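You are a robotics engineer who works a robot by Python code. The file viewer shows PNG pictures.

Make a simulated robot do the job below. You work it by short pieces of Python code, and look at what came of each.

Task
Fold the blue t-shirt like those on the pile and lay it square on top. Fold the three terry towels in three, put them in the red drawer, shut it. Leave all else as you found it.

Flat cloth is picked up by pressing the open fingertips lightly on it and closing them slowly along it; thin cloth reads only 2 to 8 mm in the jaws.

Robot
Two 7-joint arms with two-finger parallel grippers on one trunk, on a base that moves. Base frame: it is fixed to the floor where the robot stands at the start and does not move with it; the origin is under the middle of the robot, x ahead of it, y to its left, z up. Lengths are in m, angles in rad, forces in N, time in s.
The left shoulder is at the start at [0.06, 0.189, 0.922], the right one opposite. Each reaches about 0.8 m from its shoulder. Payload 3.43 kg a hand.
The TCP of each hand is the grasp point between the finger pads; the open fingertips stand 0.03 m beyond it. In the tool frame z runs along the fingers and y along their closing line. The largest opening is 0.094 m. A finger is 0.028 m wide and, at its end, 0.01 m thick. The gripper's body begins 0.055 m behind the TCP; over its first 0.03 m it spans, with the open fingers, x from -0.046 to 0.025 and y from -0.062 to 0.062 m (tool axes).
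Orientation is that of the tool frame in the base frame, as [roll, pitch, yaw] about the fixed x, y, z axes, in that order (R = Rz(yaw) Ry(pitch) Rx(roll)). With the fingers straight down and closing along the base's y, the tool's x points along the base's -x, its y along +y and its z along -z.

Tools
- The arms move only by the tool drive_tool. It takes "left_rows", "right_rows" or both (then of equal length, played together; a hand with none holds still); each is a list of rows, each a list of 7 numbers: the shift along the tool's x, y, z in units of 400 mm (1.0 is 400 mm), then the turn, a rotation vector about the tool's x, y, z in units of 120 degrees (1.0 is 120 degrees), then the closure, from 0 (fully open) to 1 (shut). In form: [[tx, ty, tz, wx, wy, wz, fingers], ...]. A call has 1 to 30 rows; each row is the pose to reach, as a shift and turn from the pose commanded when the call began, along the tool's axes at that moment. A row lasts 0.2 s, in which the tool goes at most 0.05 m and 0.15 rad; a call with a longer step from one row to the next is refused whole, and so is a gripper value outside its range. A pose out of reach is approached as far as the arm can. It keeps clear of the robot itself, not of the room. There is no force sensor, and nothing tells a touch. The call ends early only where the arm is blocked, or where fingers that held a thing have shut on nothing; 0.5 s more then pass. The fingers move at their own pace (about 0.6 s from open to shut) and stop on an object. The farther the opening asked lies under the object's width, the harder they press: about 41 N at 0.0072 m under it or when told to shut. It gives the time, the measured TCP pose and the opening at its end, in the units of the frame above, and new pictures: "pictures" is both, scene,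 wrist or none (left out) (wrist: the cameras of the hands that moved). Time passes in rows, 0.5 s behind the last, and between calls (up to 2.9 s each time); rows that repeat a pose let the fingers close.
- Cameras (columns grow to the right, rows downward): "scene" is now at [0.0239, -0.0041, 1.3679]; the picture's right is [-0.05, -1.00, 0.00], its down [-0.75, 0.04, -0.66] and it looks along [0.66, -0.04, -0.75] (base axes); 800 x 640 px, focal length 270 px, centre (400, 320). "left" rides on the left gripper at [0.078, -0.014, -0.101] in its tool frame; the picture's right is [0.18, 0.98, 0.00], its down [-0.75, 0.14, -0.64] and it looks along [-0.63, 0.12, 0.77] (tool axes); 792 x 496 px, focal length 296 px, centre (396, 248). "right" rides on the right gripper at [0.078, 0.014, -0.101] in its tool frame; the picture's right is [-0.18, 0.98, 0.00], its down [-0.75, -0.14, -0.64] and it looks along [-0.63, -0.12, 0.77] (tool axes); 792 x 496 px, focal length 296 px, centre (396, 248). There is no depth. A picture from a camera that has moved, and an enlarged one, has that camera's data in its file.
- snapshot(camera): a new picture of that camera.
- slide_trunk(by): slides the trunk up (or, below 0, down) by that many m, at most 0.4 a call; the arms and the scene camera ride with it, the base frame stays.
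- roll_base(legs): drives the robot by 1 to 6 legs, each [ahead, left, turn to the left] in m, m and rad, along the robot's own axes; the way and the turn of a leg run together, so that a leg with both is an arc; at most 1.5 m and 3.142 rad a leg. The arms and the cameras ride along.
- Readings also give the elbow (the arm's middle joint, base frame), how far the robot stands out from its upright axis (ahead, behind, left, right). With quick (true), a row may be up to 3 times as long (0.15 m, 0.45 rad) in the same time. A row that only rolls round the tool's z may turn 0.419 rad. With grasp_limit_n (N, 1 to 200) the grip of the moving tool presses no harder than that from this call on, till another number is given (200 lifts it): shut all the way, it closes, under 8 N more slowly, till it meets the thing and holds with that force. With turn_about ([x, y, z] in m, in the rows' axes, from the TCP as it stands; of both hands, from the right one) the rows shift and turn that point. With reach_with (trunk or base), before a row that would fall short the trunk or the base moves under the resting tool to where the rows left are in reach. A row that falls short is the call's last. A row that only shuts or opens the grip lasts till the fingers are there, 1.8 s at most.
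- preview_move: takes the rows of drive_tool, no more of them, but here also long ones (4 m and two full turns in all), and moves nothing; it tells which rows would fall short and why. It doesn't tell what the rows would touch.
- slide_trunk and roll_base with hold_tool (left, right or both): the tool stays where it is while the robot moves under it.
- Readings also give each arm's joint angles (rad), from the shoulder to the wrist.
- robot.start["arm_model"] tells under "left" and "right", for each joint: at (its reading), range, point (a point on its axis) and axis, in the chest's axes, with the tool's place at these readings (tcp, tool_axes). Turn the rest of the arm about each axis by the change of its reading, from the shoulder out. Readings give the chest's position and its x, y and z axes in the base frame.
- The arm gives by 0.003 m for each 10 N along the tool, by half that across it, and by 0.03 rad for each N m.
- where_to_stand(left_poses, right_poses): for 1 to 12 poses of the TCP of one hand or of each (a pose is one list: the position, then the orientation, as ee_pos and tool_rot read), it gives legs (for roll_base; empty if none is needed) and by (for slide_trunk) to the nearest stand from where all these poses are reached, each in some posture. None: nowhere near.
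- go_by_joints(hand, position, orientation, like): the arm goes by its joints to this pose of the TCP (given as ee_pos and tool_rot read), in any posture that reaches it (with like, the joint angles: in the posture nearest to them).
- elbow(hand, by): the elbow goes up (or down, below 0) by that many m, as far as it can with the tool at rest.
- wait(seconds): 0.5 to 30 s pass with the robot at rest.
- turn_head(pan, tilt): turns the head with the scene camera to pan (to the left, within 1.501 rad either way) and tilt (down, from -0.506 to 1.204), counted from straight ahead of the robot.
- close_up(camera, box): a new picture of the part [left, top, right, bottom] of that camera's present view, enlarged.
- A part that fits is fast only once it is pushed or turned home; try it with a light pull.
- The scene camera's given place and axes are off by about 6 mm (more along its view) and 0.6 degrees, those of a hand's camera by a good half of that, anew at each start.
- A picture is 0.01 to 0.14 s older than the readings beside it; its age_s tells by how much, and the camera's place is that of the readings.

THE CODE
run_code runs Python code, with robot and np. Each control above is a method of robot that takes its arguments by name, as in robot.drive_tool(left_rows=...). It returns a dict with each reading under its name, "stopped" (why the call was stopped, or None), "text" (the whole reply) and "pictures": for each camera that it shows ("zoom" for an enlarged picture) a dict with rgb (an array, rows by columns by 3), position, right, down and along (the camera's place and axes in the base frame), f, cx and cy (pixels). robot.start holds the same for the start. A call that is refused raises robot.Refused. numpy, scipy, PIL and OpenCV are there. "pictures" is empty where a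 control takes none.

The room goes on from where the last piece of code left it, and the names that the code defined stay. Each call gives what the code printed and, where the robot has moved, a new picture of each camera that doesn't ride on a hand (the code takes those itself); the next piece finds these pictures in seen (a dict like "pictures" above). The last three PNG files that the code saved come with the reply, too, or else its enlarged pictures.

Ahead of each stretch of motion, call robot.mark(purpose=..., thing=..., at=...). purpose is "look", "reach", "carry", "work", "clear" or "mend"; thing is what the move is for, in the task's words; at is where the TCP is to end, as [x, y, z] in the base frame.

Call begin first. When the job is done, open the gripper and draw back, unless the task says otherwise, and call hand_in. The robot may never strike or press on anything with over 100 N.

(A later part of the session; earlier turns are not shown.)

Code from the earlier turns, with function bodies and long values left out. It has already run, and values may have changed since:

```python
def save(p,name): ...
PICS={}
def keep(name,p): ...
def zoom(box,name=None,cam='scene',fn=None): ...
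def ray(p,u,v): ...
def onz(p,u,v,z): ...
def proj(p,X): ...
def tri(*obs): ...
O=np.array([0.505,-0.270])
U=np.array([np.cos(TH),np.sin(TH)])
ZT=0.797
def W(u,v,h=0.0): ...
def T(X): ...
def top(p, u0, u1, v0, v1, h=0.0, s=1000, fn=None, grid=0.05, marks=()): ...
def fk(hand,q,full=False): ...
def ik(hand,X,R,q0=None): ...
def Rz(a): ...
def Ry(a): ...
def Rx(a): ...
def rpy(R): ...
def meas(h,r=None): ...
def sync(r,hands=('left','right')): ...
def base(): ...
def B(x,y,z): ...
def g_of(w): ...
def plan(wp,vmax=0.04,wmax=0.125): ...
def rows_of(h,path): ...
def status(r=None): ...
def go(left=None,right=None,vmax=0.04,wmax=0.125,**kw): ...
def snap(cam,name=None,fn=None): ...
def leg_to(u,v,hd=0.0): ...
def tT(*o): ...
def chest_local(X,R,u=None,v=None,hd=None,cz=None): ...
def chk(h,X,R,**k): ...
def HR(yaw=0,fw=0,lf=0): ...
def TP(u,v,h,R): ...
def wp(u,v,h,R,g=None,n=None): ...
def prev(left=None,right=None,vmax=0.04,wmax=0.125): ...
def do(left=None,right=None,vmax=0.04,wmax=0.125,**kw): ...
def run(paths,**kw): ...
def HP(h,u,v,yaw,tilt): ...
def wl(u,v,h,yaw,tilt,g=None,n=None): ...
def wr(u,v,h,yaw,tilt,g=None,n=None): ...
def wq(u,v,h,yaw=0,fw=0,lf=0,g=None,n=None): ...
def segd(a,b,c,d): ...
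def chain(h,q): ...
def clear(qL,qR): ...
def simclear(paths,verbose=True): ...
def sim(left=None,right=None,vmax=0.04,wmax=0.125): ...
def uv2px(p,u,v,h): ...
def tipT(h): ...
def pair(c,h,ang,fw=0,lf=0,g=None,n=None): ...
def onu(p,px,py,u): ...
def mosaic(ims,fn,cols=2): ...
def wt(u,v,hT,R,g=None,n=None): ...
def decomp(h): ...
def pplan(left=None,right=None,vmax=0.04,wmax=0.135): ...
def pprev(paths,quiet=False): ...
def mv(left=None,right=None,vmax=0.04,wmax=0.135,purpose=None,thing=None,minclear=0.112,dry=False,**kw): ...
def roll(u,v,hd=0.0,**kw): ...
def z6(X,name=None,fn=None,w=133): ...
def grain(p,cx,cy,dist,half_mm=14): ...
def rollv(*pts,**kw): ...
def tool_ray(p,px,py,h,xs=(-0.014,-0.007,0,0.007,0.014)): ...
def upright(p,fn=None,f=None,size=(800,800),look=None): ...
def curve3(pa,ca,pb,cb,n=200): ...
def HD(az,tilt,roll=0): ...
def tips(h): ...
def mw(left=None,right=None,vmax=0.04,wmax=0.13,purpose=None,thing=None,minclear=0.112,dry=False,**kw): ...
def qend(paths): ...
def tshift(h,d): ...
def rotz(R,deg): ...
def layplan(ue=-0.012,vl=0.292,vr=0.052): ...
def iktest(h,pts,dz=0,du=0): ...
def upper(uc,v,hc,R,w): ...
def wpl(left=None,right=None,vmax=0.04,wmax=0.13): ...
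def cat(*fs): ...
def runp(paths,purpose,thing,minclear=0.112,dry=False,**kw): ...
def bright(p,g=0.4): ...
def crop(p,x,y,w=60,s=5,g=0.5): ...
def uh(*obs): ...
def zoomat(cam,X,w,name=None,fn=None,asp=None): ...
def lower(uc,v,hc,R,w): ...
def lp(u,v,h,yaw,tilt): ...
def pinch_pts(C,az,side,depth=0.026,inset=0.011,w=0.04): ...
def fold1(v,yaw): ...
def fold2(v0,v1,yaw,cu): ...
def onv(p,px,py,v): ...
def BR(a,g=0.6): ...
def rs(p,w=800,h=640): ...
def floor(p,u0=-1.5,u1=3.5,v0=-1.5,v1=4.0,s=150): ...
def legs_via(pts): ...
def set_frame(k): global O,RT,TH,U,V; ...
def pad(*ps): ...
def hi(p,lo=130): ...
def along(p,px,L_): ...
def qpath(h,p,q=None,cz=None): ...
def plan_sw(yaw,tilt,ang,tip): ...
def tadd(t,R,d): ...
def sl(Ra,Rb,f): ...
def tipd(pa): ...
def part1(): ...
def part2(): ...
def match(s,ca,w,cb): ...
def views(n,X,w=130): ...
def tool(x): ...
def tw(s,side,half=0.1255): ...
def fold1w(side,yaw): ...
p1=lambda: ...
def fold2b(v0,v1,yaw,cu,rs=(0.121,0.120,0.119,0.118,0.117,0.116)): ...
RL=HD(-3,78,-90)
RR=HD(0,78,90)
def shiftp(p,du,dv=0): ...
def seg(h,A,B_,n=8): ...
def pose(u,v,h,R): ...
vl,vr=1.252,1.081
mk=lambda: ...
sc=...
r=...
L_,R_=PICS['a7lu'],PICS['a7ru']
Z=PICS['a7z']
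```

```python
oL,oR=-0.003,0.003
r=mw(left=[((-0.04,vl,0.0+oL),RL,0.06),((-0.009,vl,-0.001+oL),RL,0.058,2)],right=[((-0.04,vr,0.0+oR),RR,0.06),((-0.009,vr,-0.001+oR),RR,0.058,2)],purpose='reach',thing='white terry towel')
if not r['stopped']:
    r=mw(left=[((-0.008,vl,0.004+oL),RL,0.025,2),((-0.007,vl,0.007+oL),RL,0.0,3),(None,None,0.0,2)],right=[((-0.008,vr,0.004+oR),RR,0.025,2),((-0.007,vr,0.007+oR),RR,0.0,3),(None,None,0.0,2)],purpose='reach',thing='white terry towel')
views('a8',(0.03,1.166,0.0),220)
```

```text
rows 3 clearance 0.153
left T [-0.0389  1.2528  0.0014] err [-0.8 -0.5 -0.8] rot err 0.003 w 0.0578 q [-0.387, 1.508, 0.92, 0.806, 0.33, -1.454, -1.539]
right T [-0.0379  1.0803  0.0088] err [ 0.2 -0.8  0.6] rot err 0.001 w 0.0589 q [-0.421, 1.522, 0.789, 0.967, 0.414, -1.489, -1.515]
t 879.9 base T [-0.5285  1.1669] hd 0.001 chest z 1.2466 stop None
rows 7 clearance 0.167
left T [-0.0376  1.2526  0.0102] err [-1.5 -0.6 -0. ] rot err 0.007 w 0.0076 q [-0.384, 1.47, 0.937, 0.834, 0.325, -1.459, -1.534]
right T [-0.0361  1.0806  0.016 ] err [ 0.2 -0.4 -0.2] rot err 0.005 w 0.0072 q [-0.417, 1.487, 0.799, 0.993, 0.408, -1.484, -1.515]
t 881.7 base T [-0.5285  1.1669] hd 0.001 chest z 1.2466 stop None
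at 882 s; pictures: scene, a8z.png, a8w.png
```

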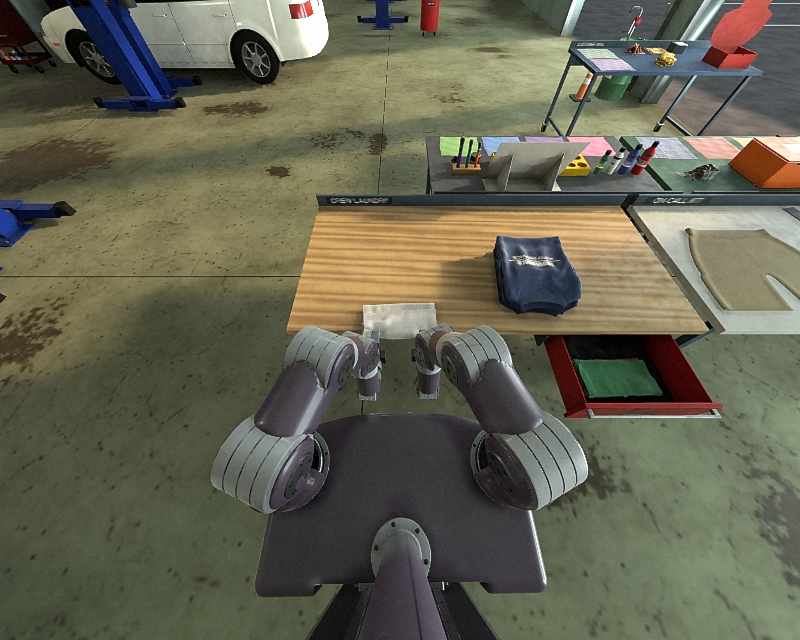

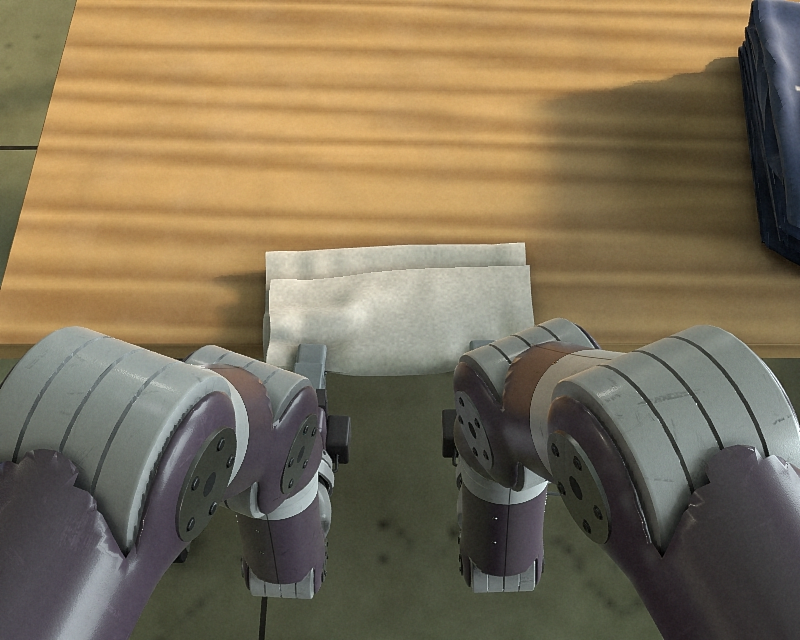

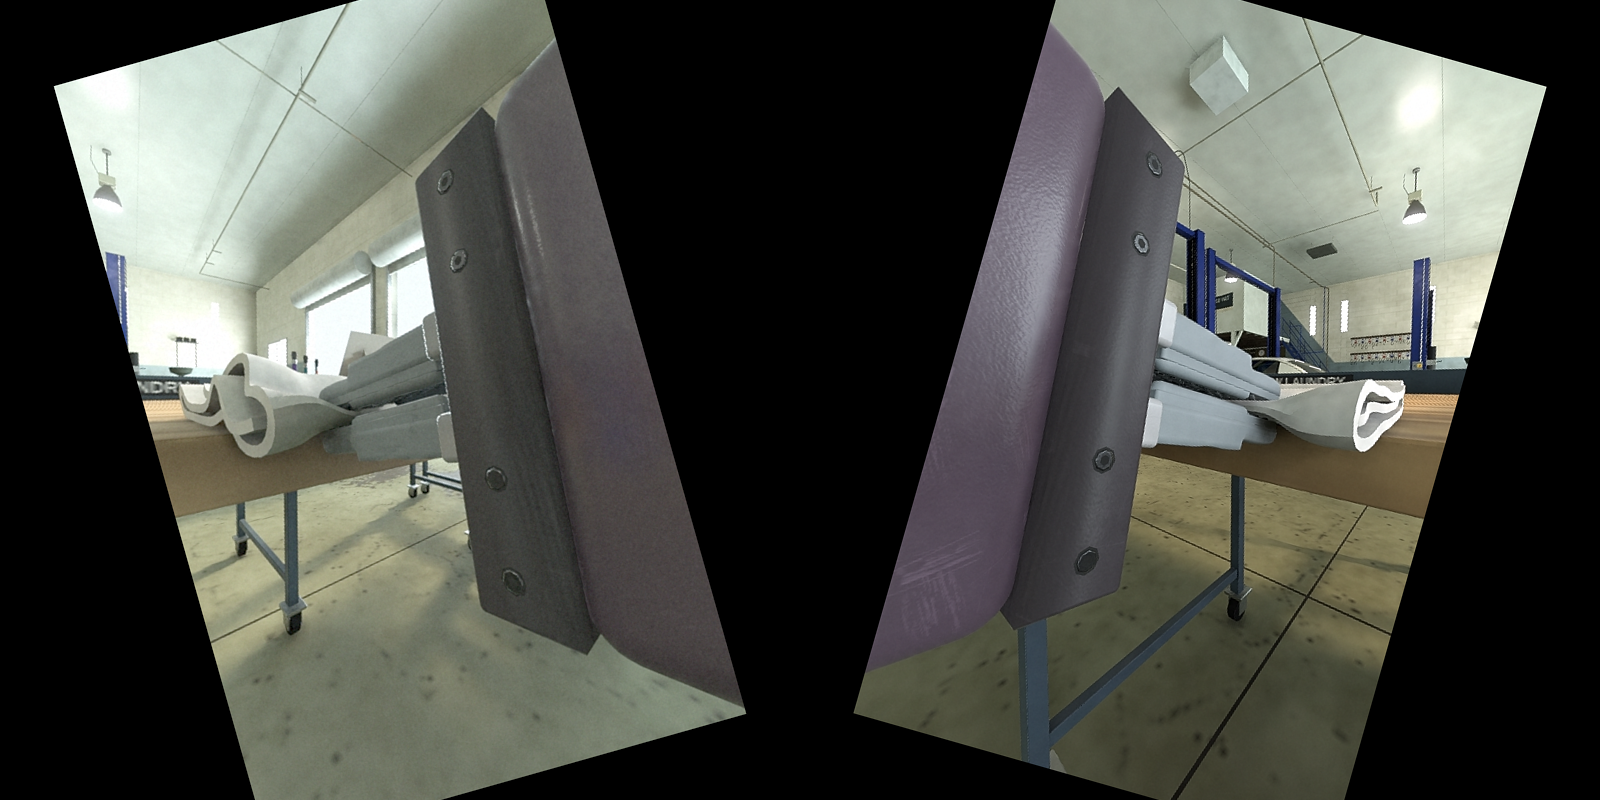

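```python
lf=cat(lambda: wpl([((-0.042,vl,0.045),HD(-4,62,-90),None)],[((-0.042,vr,0.048),HD(-1,62,90),None)],vmax=0.025),
       lambda: pplan([(-0.072,vl,0.09,-90,45,None),(-0.078,vl,0.135,-90,33,None)],[(-0.072,vr,0.093,90,45,None),(-0.078,vr,0.139,90,33,None)],vmax=0.025))
print(runp(lf,'carry','white terry towel',dry=True))
r=runp(lf,'carry','white terry towel')
views('a9',(-0.05,1.166,0.06),240)
```

```text
rows 8 clearance 0.15
left [-0.26  0.44  0.86  1.8  -0.   -0.53 -1.31]
right [-0.26  0.51  0.72  1.9  -0.   -0.56 -1.31]
True
rows 8 clearance 0.15
left T [-0.0939  1.2553  0.1639] err [-0.3 -0.9 -0.8] rot err 0.005 w 0.0072 q [-0.264, 0.401, 0.902, 1.78, -0.003, -0.52, -1.307]
right T [-0.0934  1.0773  0.1685] err [ 0.5  0.3 -0.2] rot err 0.002 w 0.0068 q [-0.26, 0.485, 0.742, 1.897, 0.003, -0.559, -1.311]
t 883.8 base T [-0.5285  1.1669] hd 0.001 chest z 1.2466 stop None
at 886 s; pictures: scene, a9z.png, a9w.png
```

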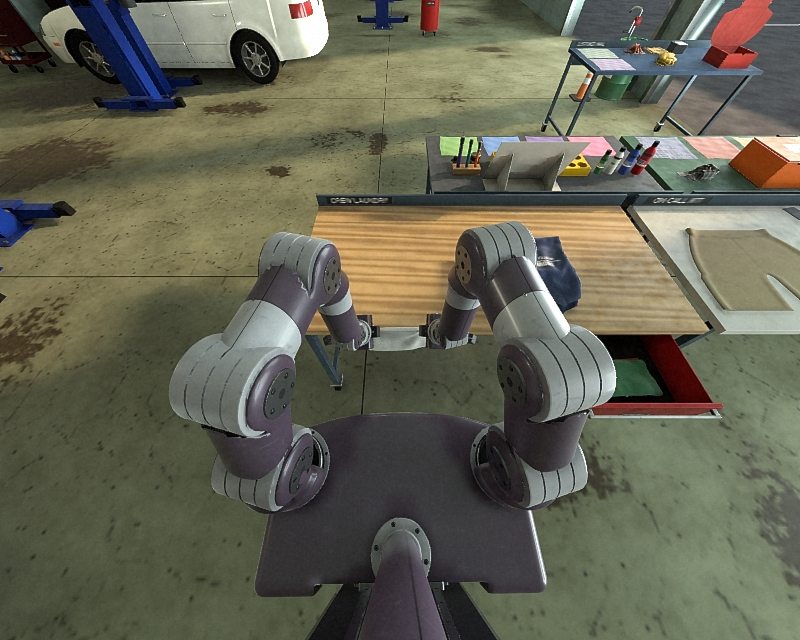

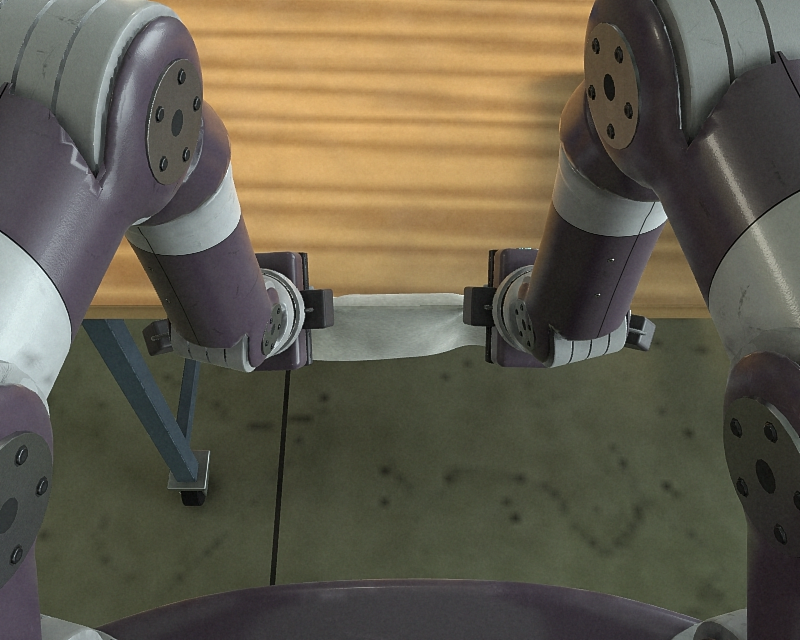

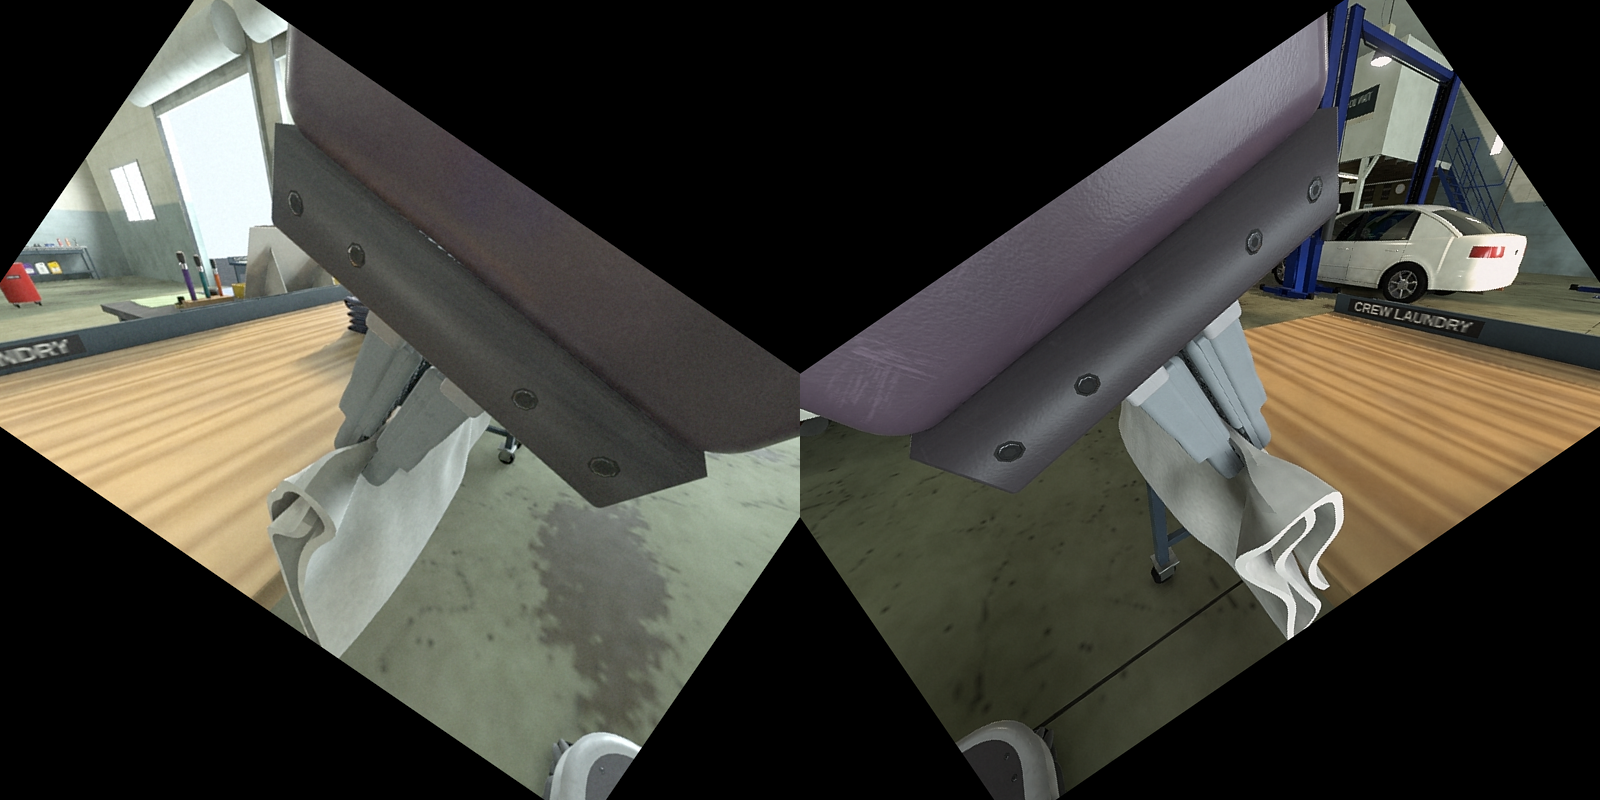

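```python
robot.mark(purpose='carry',thing='white terry towel',at=[float(x) for x in W(-0.094,0.403,0.164)])
r=roll(-0.529,0.32,0.0)
print(tips('left'),tips('right'))
views('b1',(-0.1,0.32,-0.05),240)
top(PICS['b1z'],-0.33,0.1,0.05,0.6,-0.115,1500,'b1t.png')
```

```text
left T [-0.0901  0.4079  0.1636] err [0. 0. 0.] rot err 0.000 w 0.0072 q [-0.264, 0.401, 0.902, 1.78, -0.003, -0.522, -1.307]
right T [-0.0878  0.2297  0.1682] err [0. 0. 0.] rot err 0.000 w 0.0068 q [-0.258, 0.485, 0.742, 1.897, 0.002, -0.562, -1.311]
t 890.6 base T [-0.5256  0.3142] hd 0.016 chest z 1.2465 stop None
[-0.0742  0.4037  0.1385] [-0.0721  0.234   0.143 ]
at 891 s; pictures: scene, b1z.png, b1w.png, b1t.png
```

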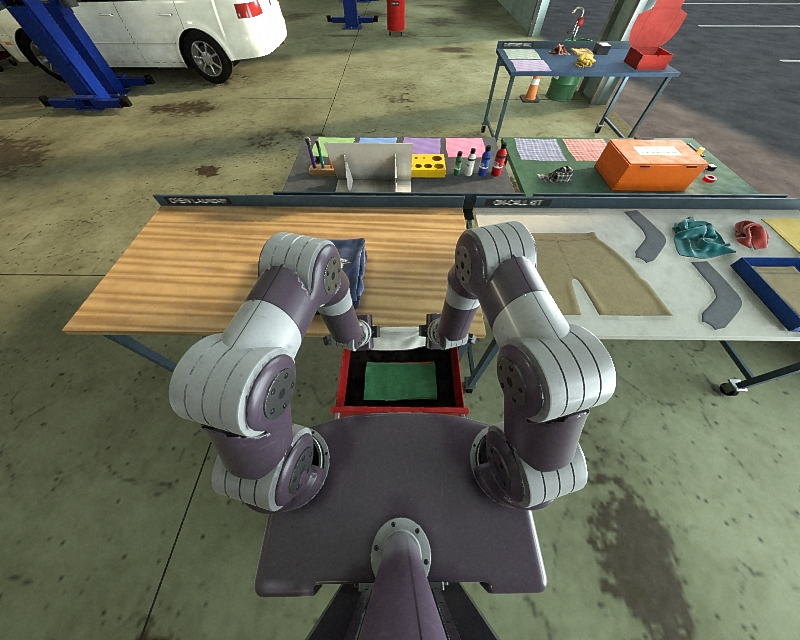

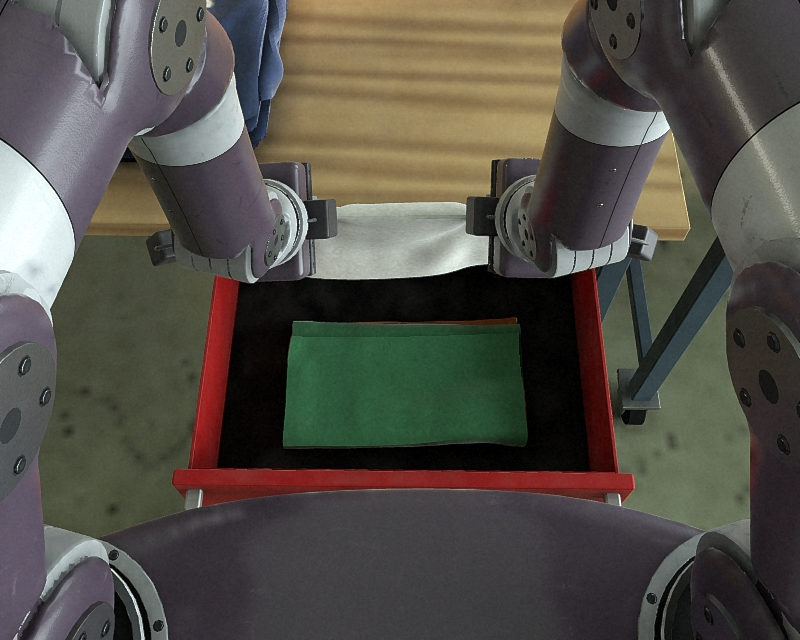

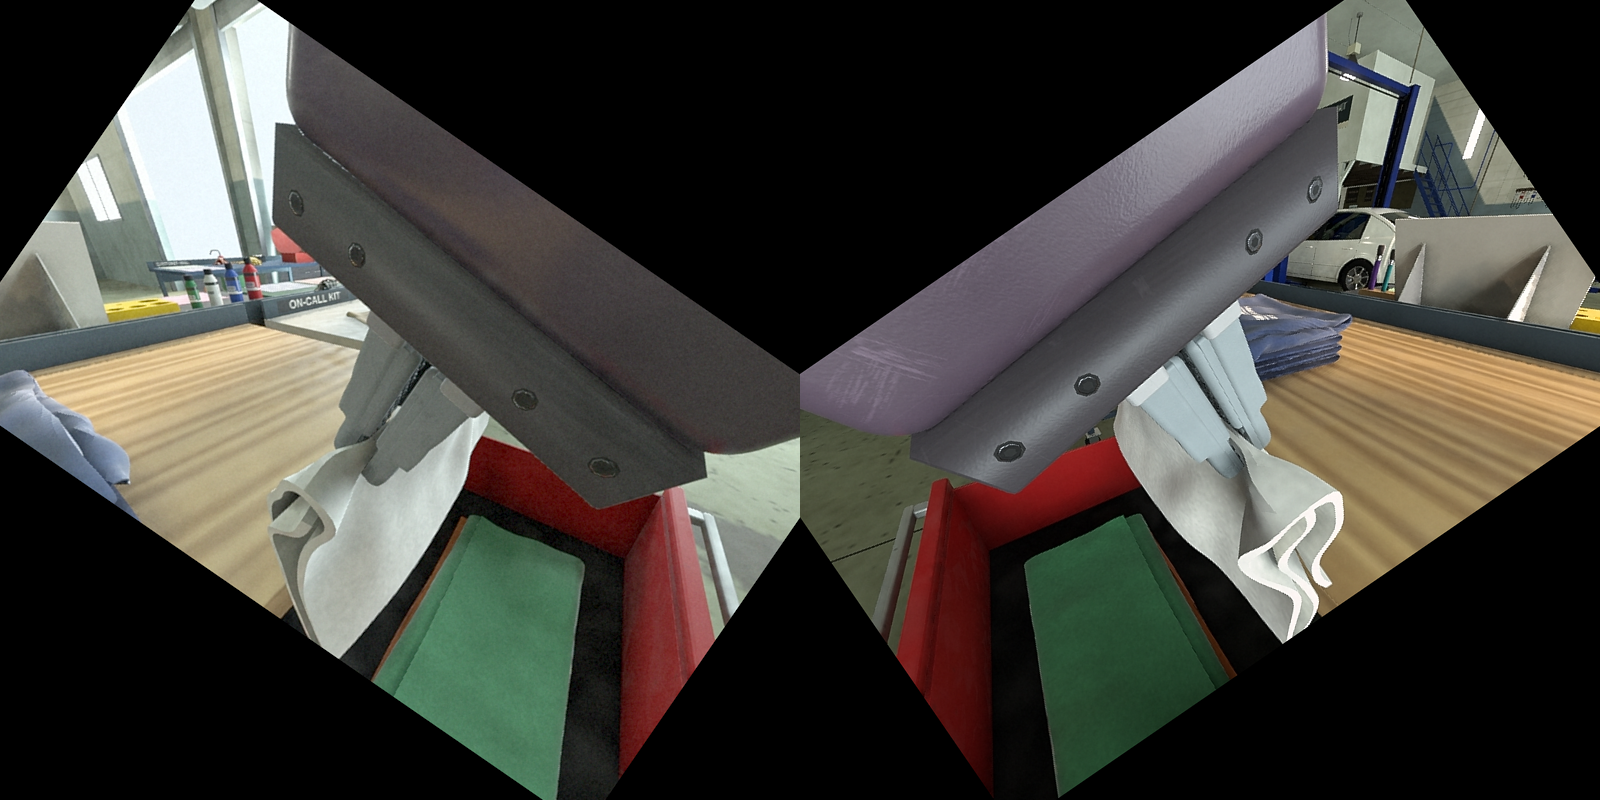

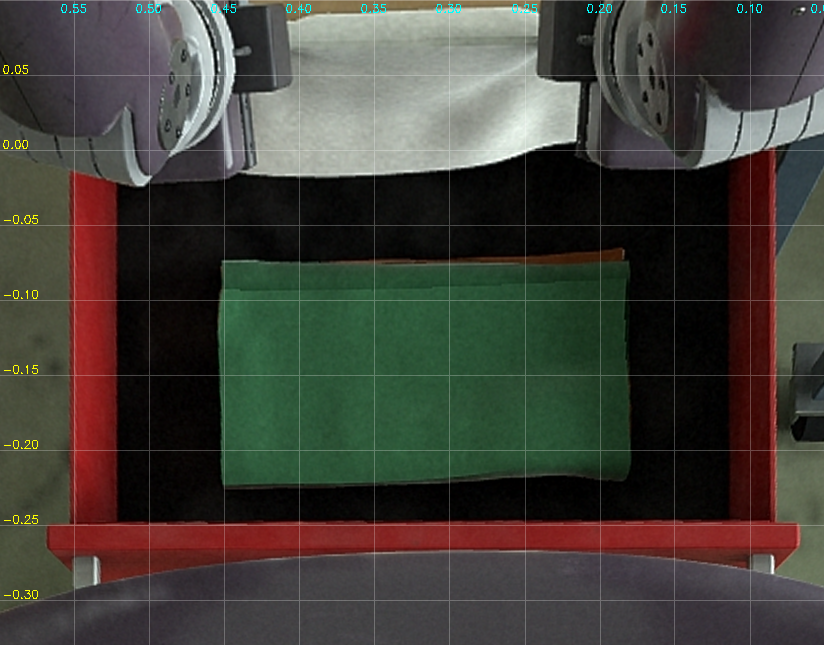

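```python
Z=PICS['b1z']; L_,R_=PICS['b1lu'],PICS['b1ru']
print('table edge',T(onz(Z,110,222,ZT)),T(onz(Z,675,227,ZT)),'corner',T(onz(Z,689,227,ZT)))
print('green near right',tT((Z,527,445),(L_,584,563)))
print('green far right',tT((Z,520,325),(L_,473,517)))
print('green near left',tT((Z,283,445),(R_,225,563)))
print('green far left',tT((Z,293,321),(R_,339,514)))
print('front top right inner',tT((Z,633,474),(L_,664,489)),'left',tT((Z,173,471),(R_,146,480)))
pl=zoomat('left',W(-0.14,0.2,-0.1),260,'b1lz'); pr=zoomat('right',W(-0.14,0.44,-0.1),260,'b1rz')
PICS['b1lzu']=upright(pl); PICS['b1rzu']=upright(pr)
mosaic([BR(PICS['b1lzu'],0.7),BR(PICS['b1rzu'],0.7)],'b1s.png')
```

```text
table edge [-0.0055  0.6531  0.    ] [-0.0041  0.0143  0.    ] corner [-0.0039 -0.0015  0.    ]
green near right (array([-0.2173,  0.1808, -0.1285]), [0.0029, 0.0029])
green far right (array([-0.0694,  0.1787, -0.143 ]), [0.0058, 0.0058])
green near left (array([-0.2143,  0.4555, -0.1403]), [0.0005, 0.0005])
green far left (array([-0.0565,  0.4576, -0.1531]), [0.0006, 0.0006])
front top right inner (array([-0.2723,  0.0879, -0.0453]), [0.0059, 0.0059]) left (array([-0.27  ,  0.5513, -0.043 ]), [0.0003, 0.0003])
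at 891 s; pictures: b1s.png
```

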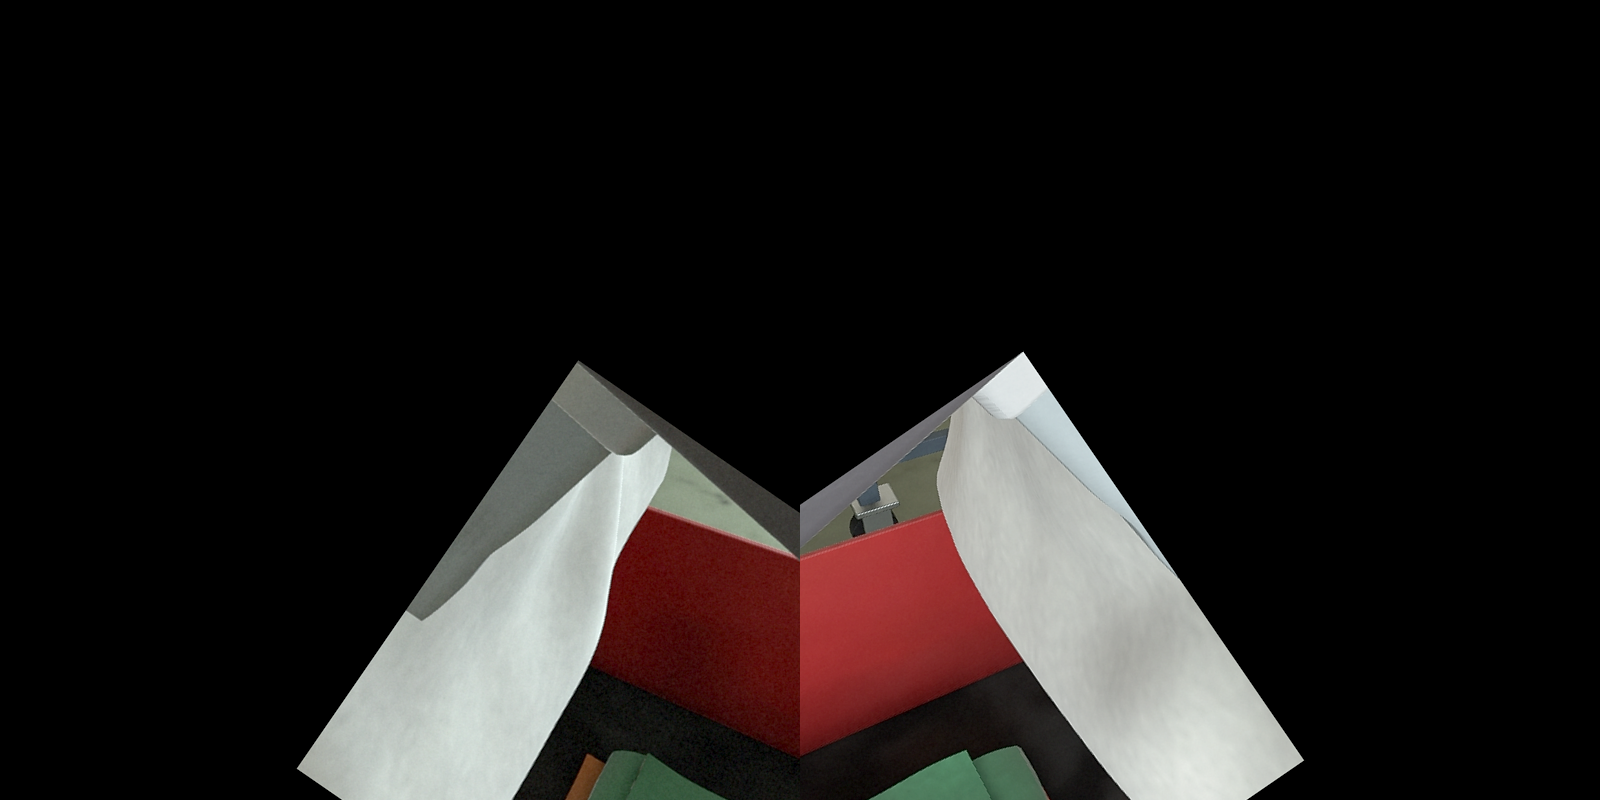

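```python
O=O-0.0075*U
print('table edge',T(onz(Z,110,222,ZT)),T(onz(Z,675,227,ZT)),tips('left'),tips('right'))
Lw=[(-0.066,0.403,0.085,-90,23,None),(-0.064,0.403,0.026,-90,12,None)]; Rw=[(-0.062,0.233,0.089,90,23,None),(-0.059,0.233,0.030,90,12,None)]
r=mv(left=Lw,right=Rw,vmax=0.025,purpose='carry',thing='white terry towel')
views('b2',(-0.1,0.32,-0.05),240)
top(PICS['b2z'],-0.33,0.1,0.05,0.6,-0.125,1500,'b2t.png')
```

```text
table edge [0.002  0.6531 0.    ] [0.0034 0.0143 0.    ] [-0.0667  0.4037  0.1385] [-0.0646  0.234   0.143 ]
rows 5 clearance 0.173
left T [-0.0695  0.4043  0.0595] err [ 0.5 -0.3 -0.3] rot err 0.003 w 0.0072 q [-0.264, 0.831, 0.738, 1.401, 0.003, -0.044, -1.325]
right T [-0.0647  0.2306  0.0637] err [ 0.1 -0.8 -0.1] rot err 0.005 w 0.0068 q [-0.25, 0.895, 0.588, 1.518, -0.047, -0.075, -1.26]
t 892.8 base T [-0.5181  0.3142] hd 0.016 chest z 1.2466 stop None
at 893 s; pictures: scene, b2z.png, b2w.png, b2t.png
```

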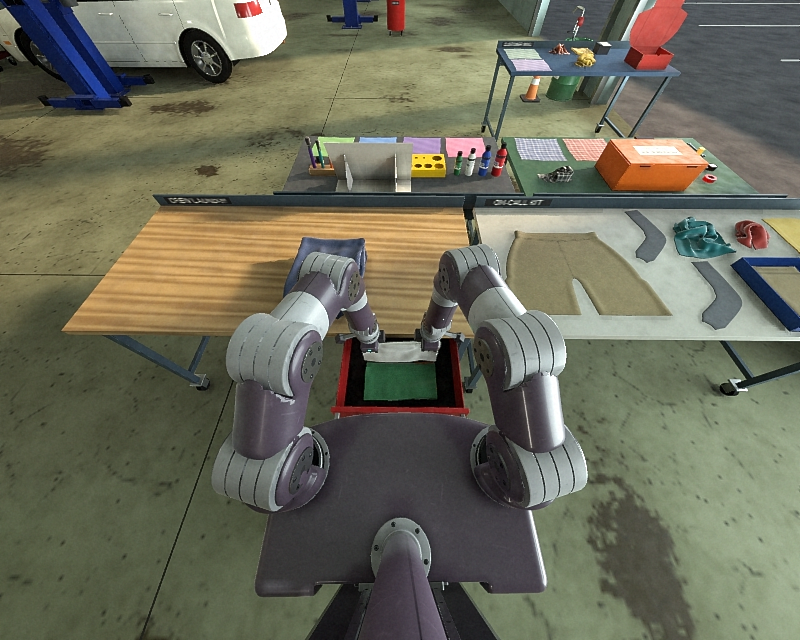

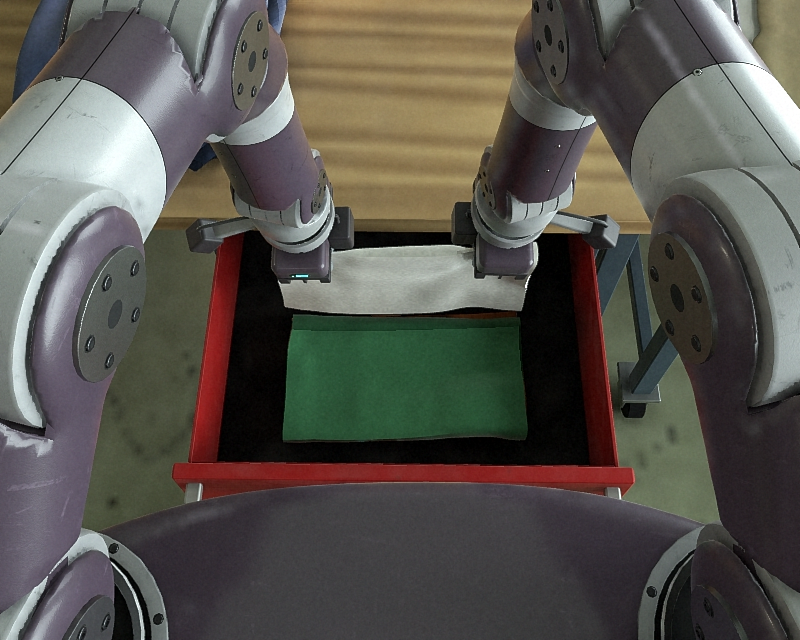

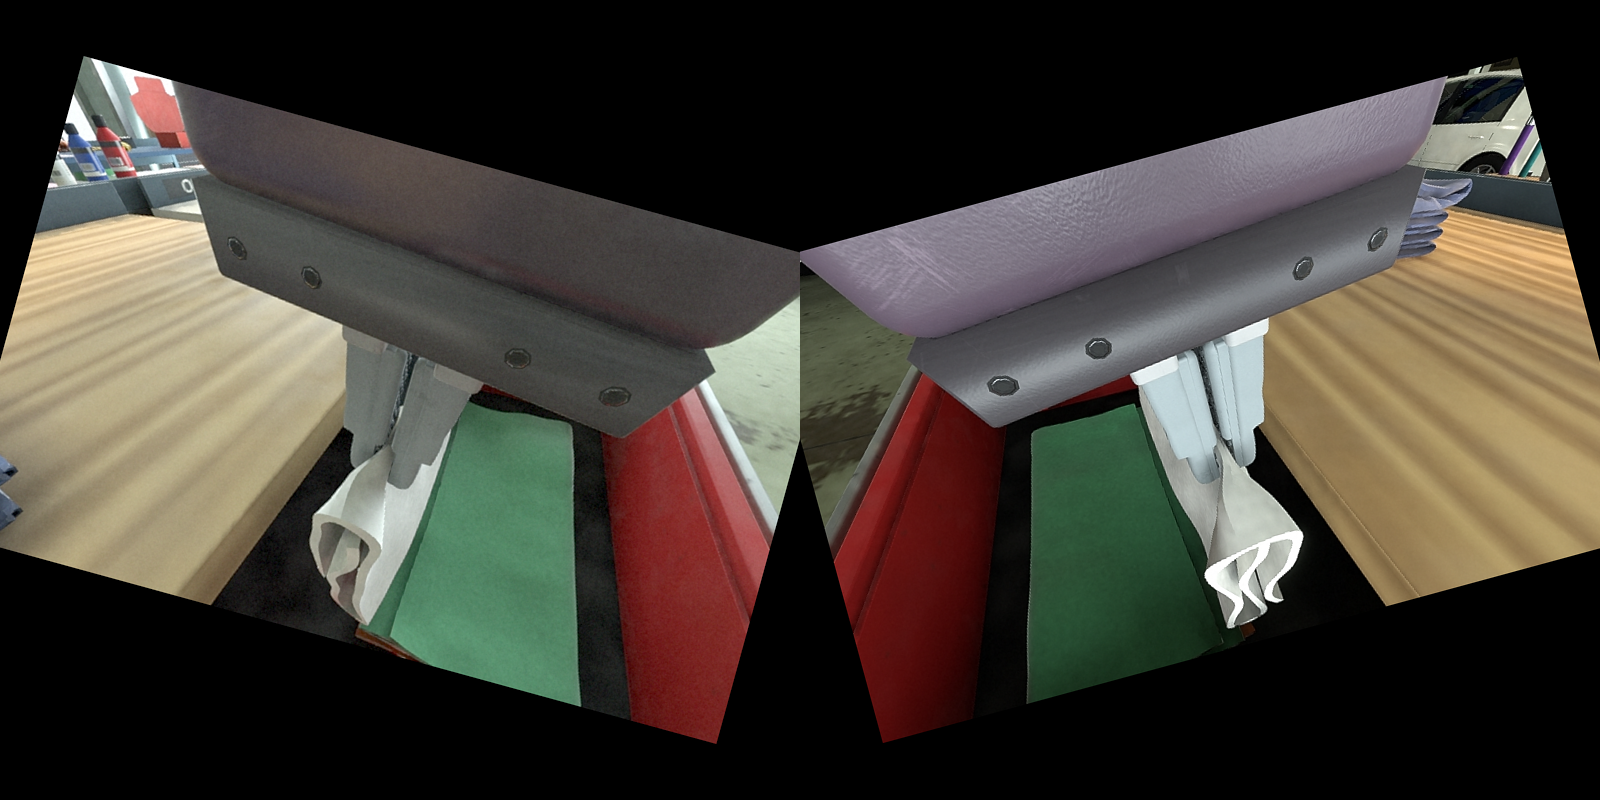

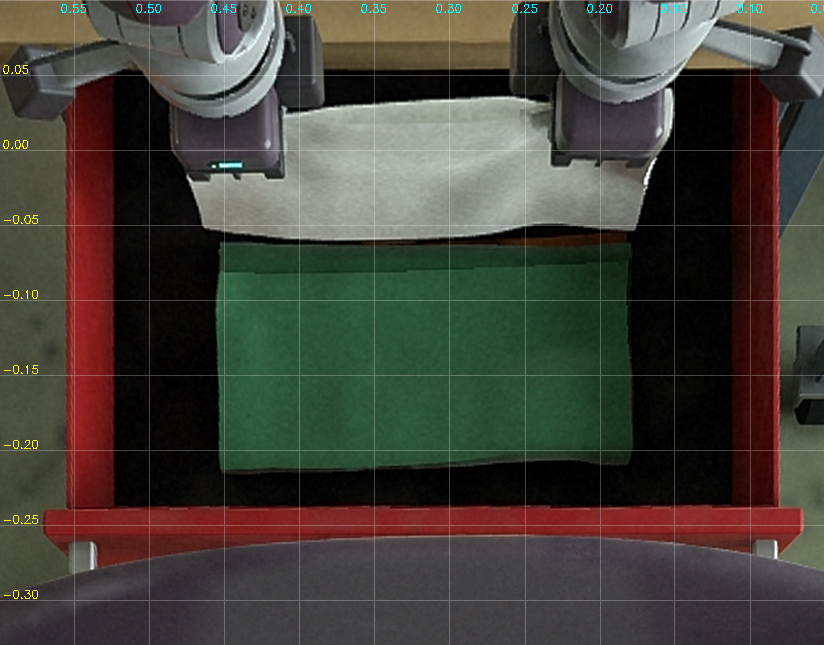

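```python
Z=PICS['b2z']; L_,R_=PICS['b2lu'],PICS['b2ru']
print('white low left',tT((Z,285,307),(L_,365,624)),'right',tT((Z,523,309),(R_,432,627)))
print('green far left',tT((Z,293,316),(L_,368,630)),'flap corner',tT((Z,290,329),(L_,391,638)))
print('green far right',tT((Z,520,319),(R_,440,640)),'flap corner',tT((Z,518,327),(R_,422,645)))
print('green near right',tT((Z,527,439),(L_,572,424)),tT((PICS['b1lu'],584,563),(L_,572,424)),'near left',tT((Z,283,440),(R_,231,433)),tT((PICS['b1ru'],225,563),(R_,231,433)))
pl=zoomat('left',W(-0.07,0.45,-0.09),170,'b2lz'); pr=zoomat('right',W(-0.07,0.18,-0.09),170,'b2rz')
PICS['b2lzu']=upright(pl); PICS['b2rzu']=upright(pr)
mosaic([BR(PICS['b2lzu'],0.7),BR(PICS['b2rzu'],0.7)],'b2s.png')
```

```text
white low left (array([-0.068 ,  0.4591, -0.09  ]), [0.0005, 0.0005]) right (array([-0.0622,  0.1772, -0.1018]), [0.0011, 0.0011])
green far left (array([-0.0648,  0.4556, -0.1269]), [0.0028, 0.0028]) flap corner (array([-0.0843,  0.4556, -0.1179]), [0.0014, 0.0014])
green far right (array([-0.052 ,  0.1738, -0.1557]), [0.0017, 0.0017]) flap corner (array([-0.0672,  0.1768, -0.147 ]), [0.0031, 0.0031])
green near right (array([-0.2103,  0.1807, -0.1231]), [0.0013, 0.0013]) (array([-0.2079,  0.1954, -0.1126]), [0.0017, 0.0017]) near left (array([-0.2088,  0.455 , -0.1375]), [0.0008, 0.0008]) (array([-0.204 ,  0.4438, -0.1262]), [0.0001, 0.0001])
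at 893 s; pictures: b2s.png
```

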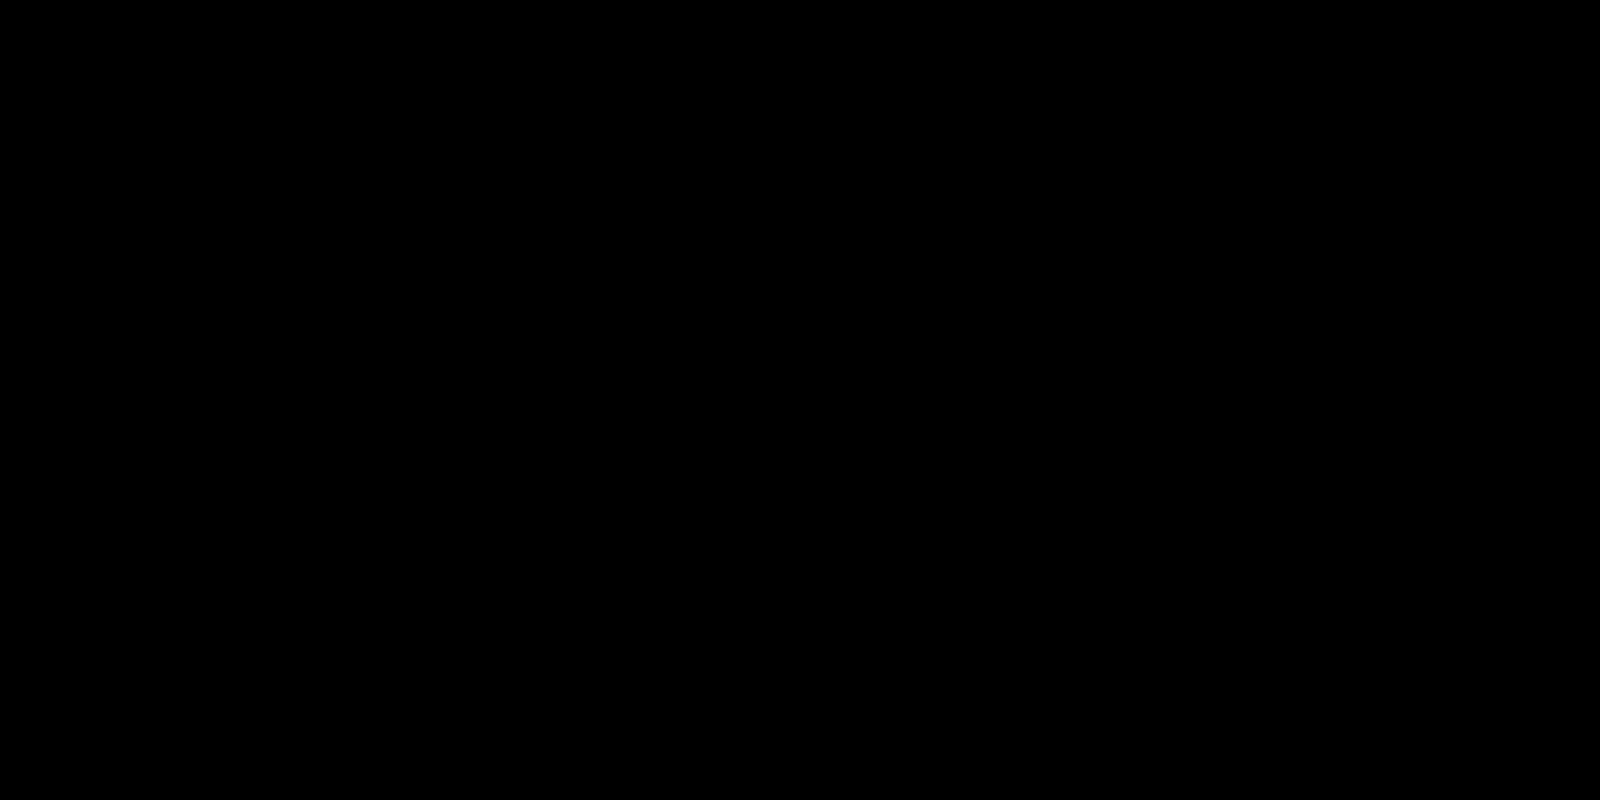

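```python
rec=[(-0.060,-0.014,12),(-0.072,-0.031,12),(-0.096,-0.052,13),(-0.120,-0.073,15),(-0.141,-0.092,17),(-0.155,-0.105,18)]
LW=[(u,0.402,h+0.011,-90,t,None) for u,h,t in rec]; RW=[(u+0.002,0.231,h+0.017,90,t,None) for u,h,t in rec]
print(mv(left=LW,right=RW,vmax=0.02,dry=True))
r=mv(left=LW[:4],right=RW[:4],vmax=0.02,purpose='carry',thing='white terry towel')
views('b3',(-0.1,0.32,-0.05),240)
top(PICS['b3z'],-0.33,0.1,0.05,0.6,-0.12,1500,'b3t.png')
```

```text
rows 11 clearance 0.174
True
rows 8 clearance 0.174
left T [-0.1275  0.4035 -0.0282] err [-0.2 -0.7  0.3] rot err 0.002 w 0.0072 q [-0.307, 1.052, 0.857, 1.306, 0.003, -0.335, -1.276]
right T [-0.1255  0.2279 -0.0221] err [-0.2 -0.8  0.4] rot err 0.003 w 0.0068 q [-0.29, 1.098, 0.721, 1.438, -0.002, -0.375, -1.267]
t 895.3 base T [-0.5181  0.3142] hd 0.016 chest z 1.2466 stop None
at 895 s; pictures: scene, b3z.png, b3w.png, b3t.png
```

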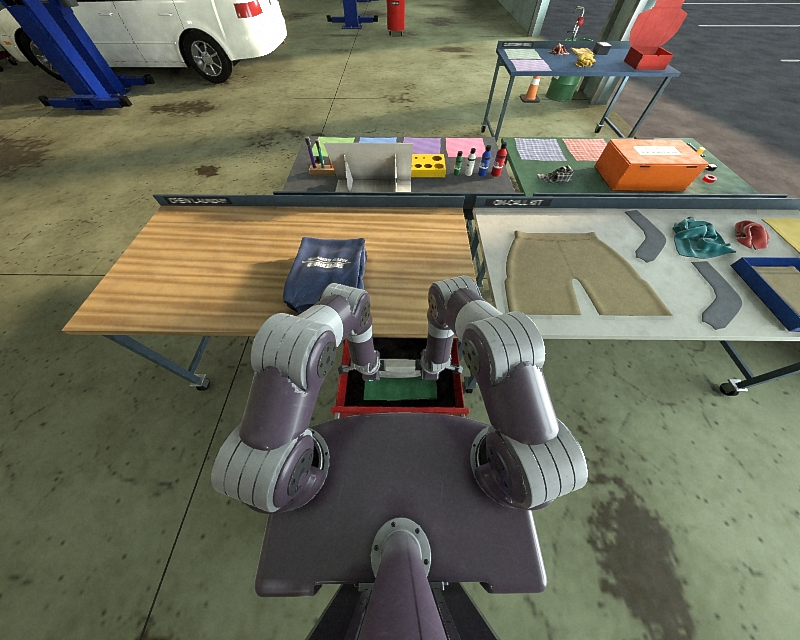

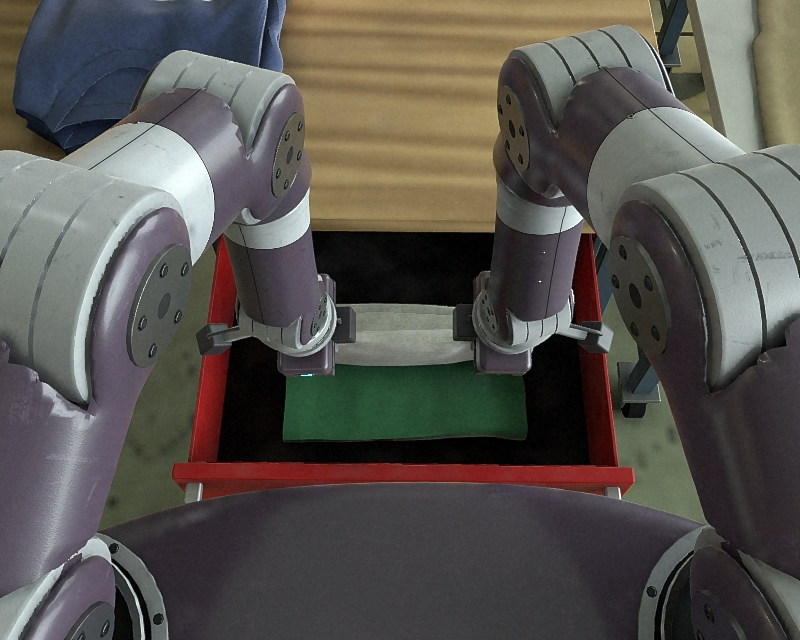

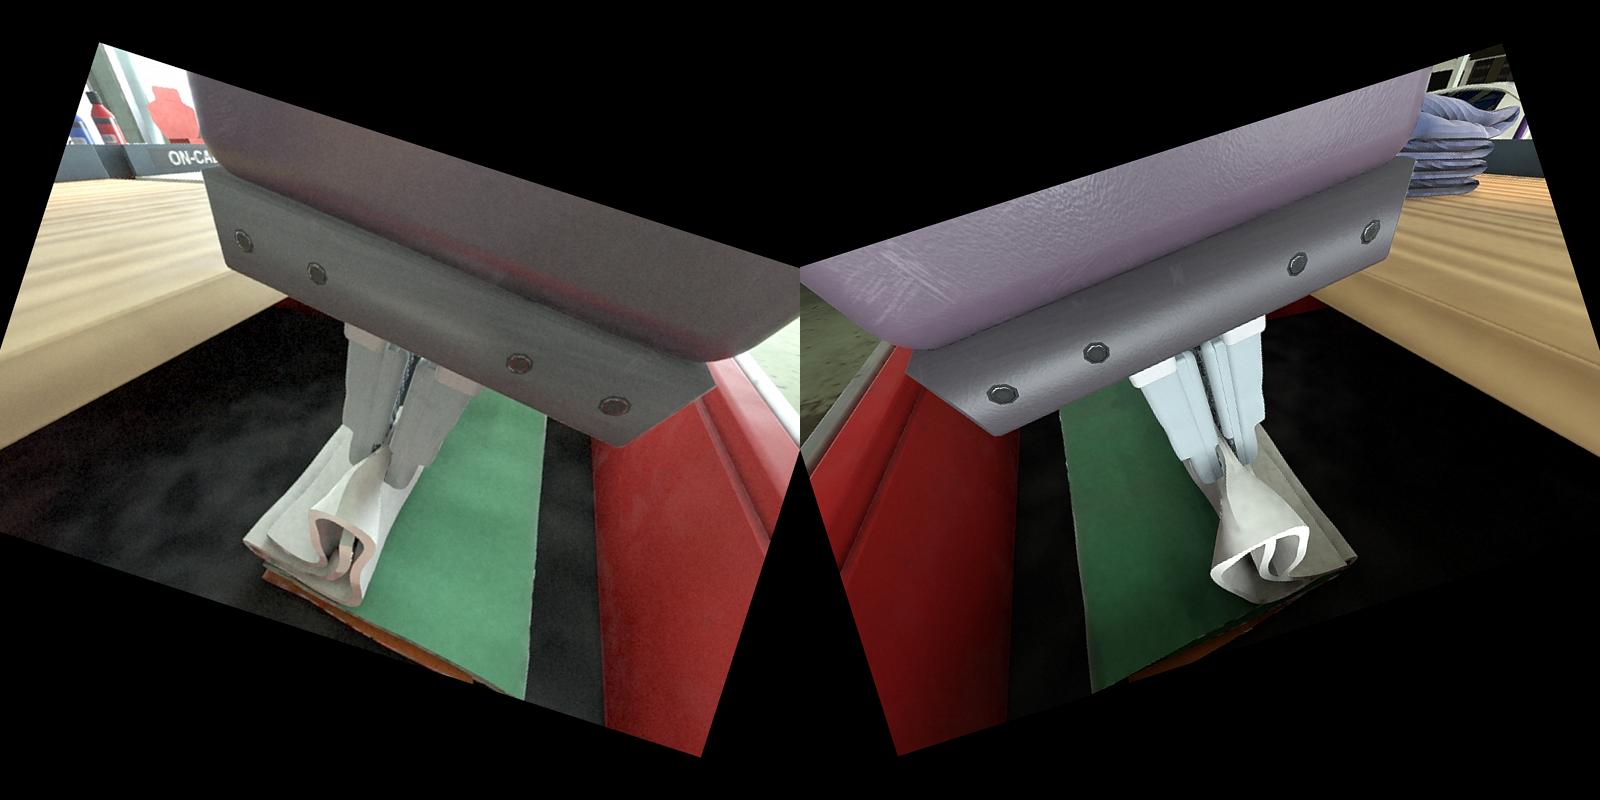

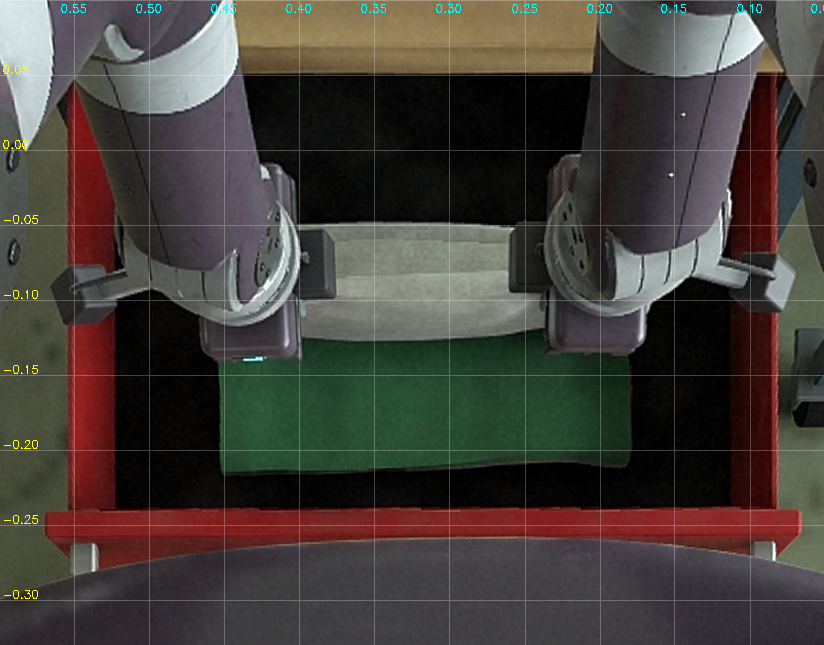

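```python
r=mv(left=[(-0.141,0.402,-0.081,-90,16,None),(-0.157,0.402,-0.094,-90,17,None)],right=[(-0.140,0.231,-0.075,90,16,None),(-0.156,0.231,-0.089,90,17,None)],vmax=0.02,purpose='carry',thing='white terry towel')
views('b4',(-0.1,0.32,-0.05),240)
top(PICS['b4z'],-0.33,0.1,0.05,0.6,-0.115,1500,'b4t.png')
```

```text
rows 4 clearance 0.176
left T [-0.165   0.4039 -0.0604] err [ 0.1 -0.9  0.4] rot err 0.004 w 0.0072 q [-0.344, 1.148, 0.922, 1.269, 0.012, -0.494, -1.248]
right T [-0.1643  0.2275 -0.0552] err [-0.1 -0.5  0.6] rot err 0.002 w 0.0068 q [-0.325, 1.194, 0.794, 1.403, -0.005, -0.548, -1.23]
t 896.7 base T [-0.5181  0.3142] hd 0.016 chest z 1.2465 stop None
at 897 s; pictures: scene, b4z.png, b4w.png, b4t.png
```

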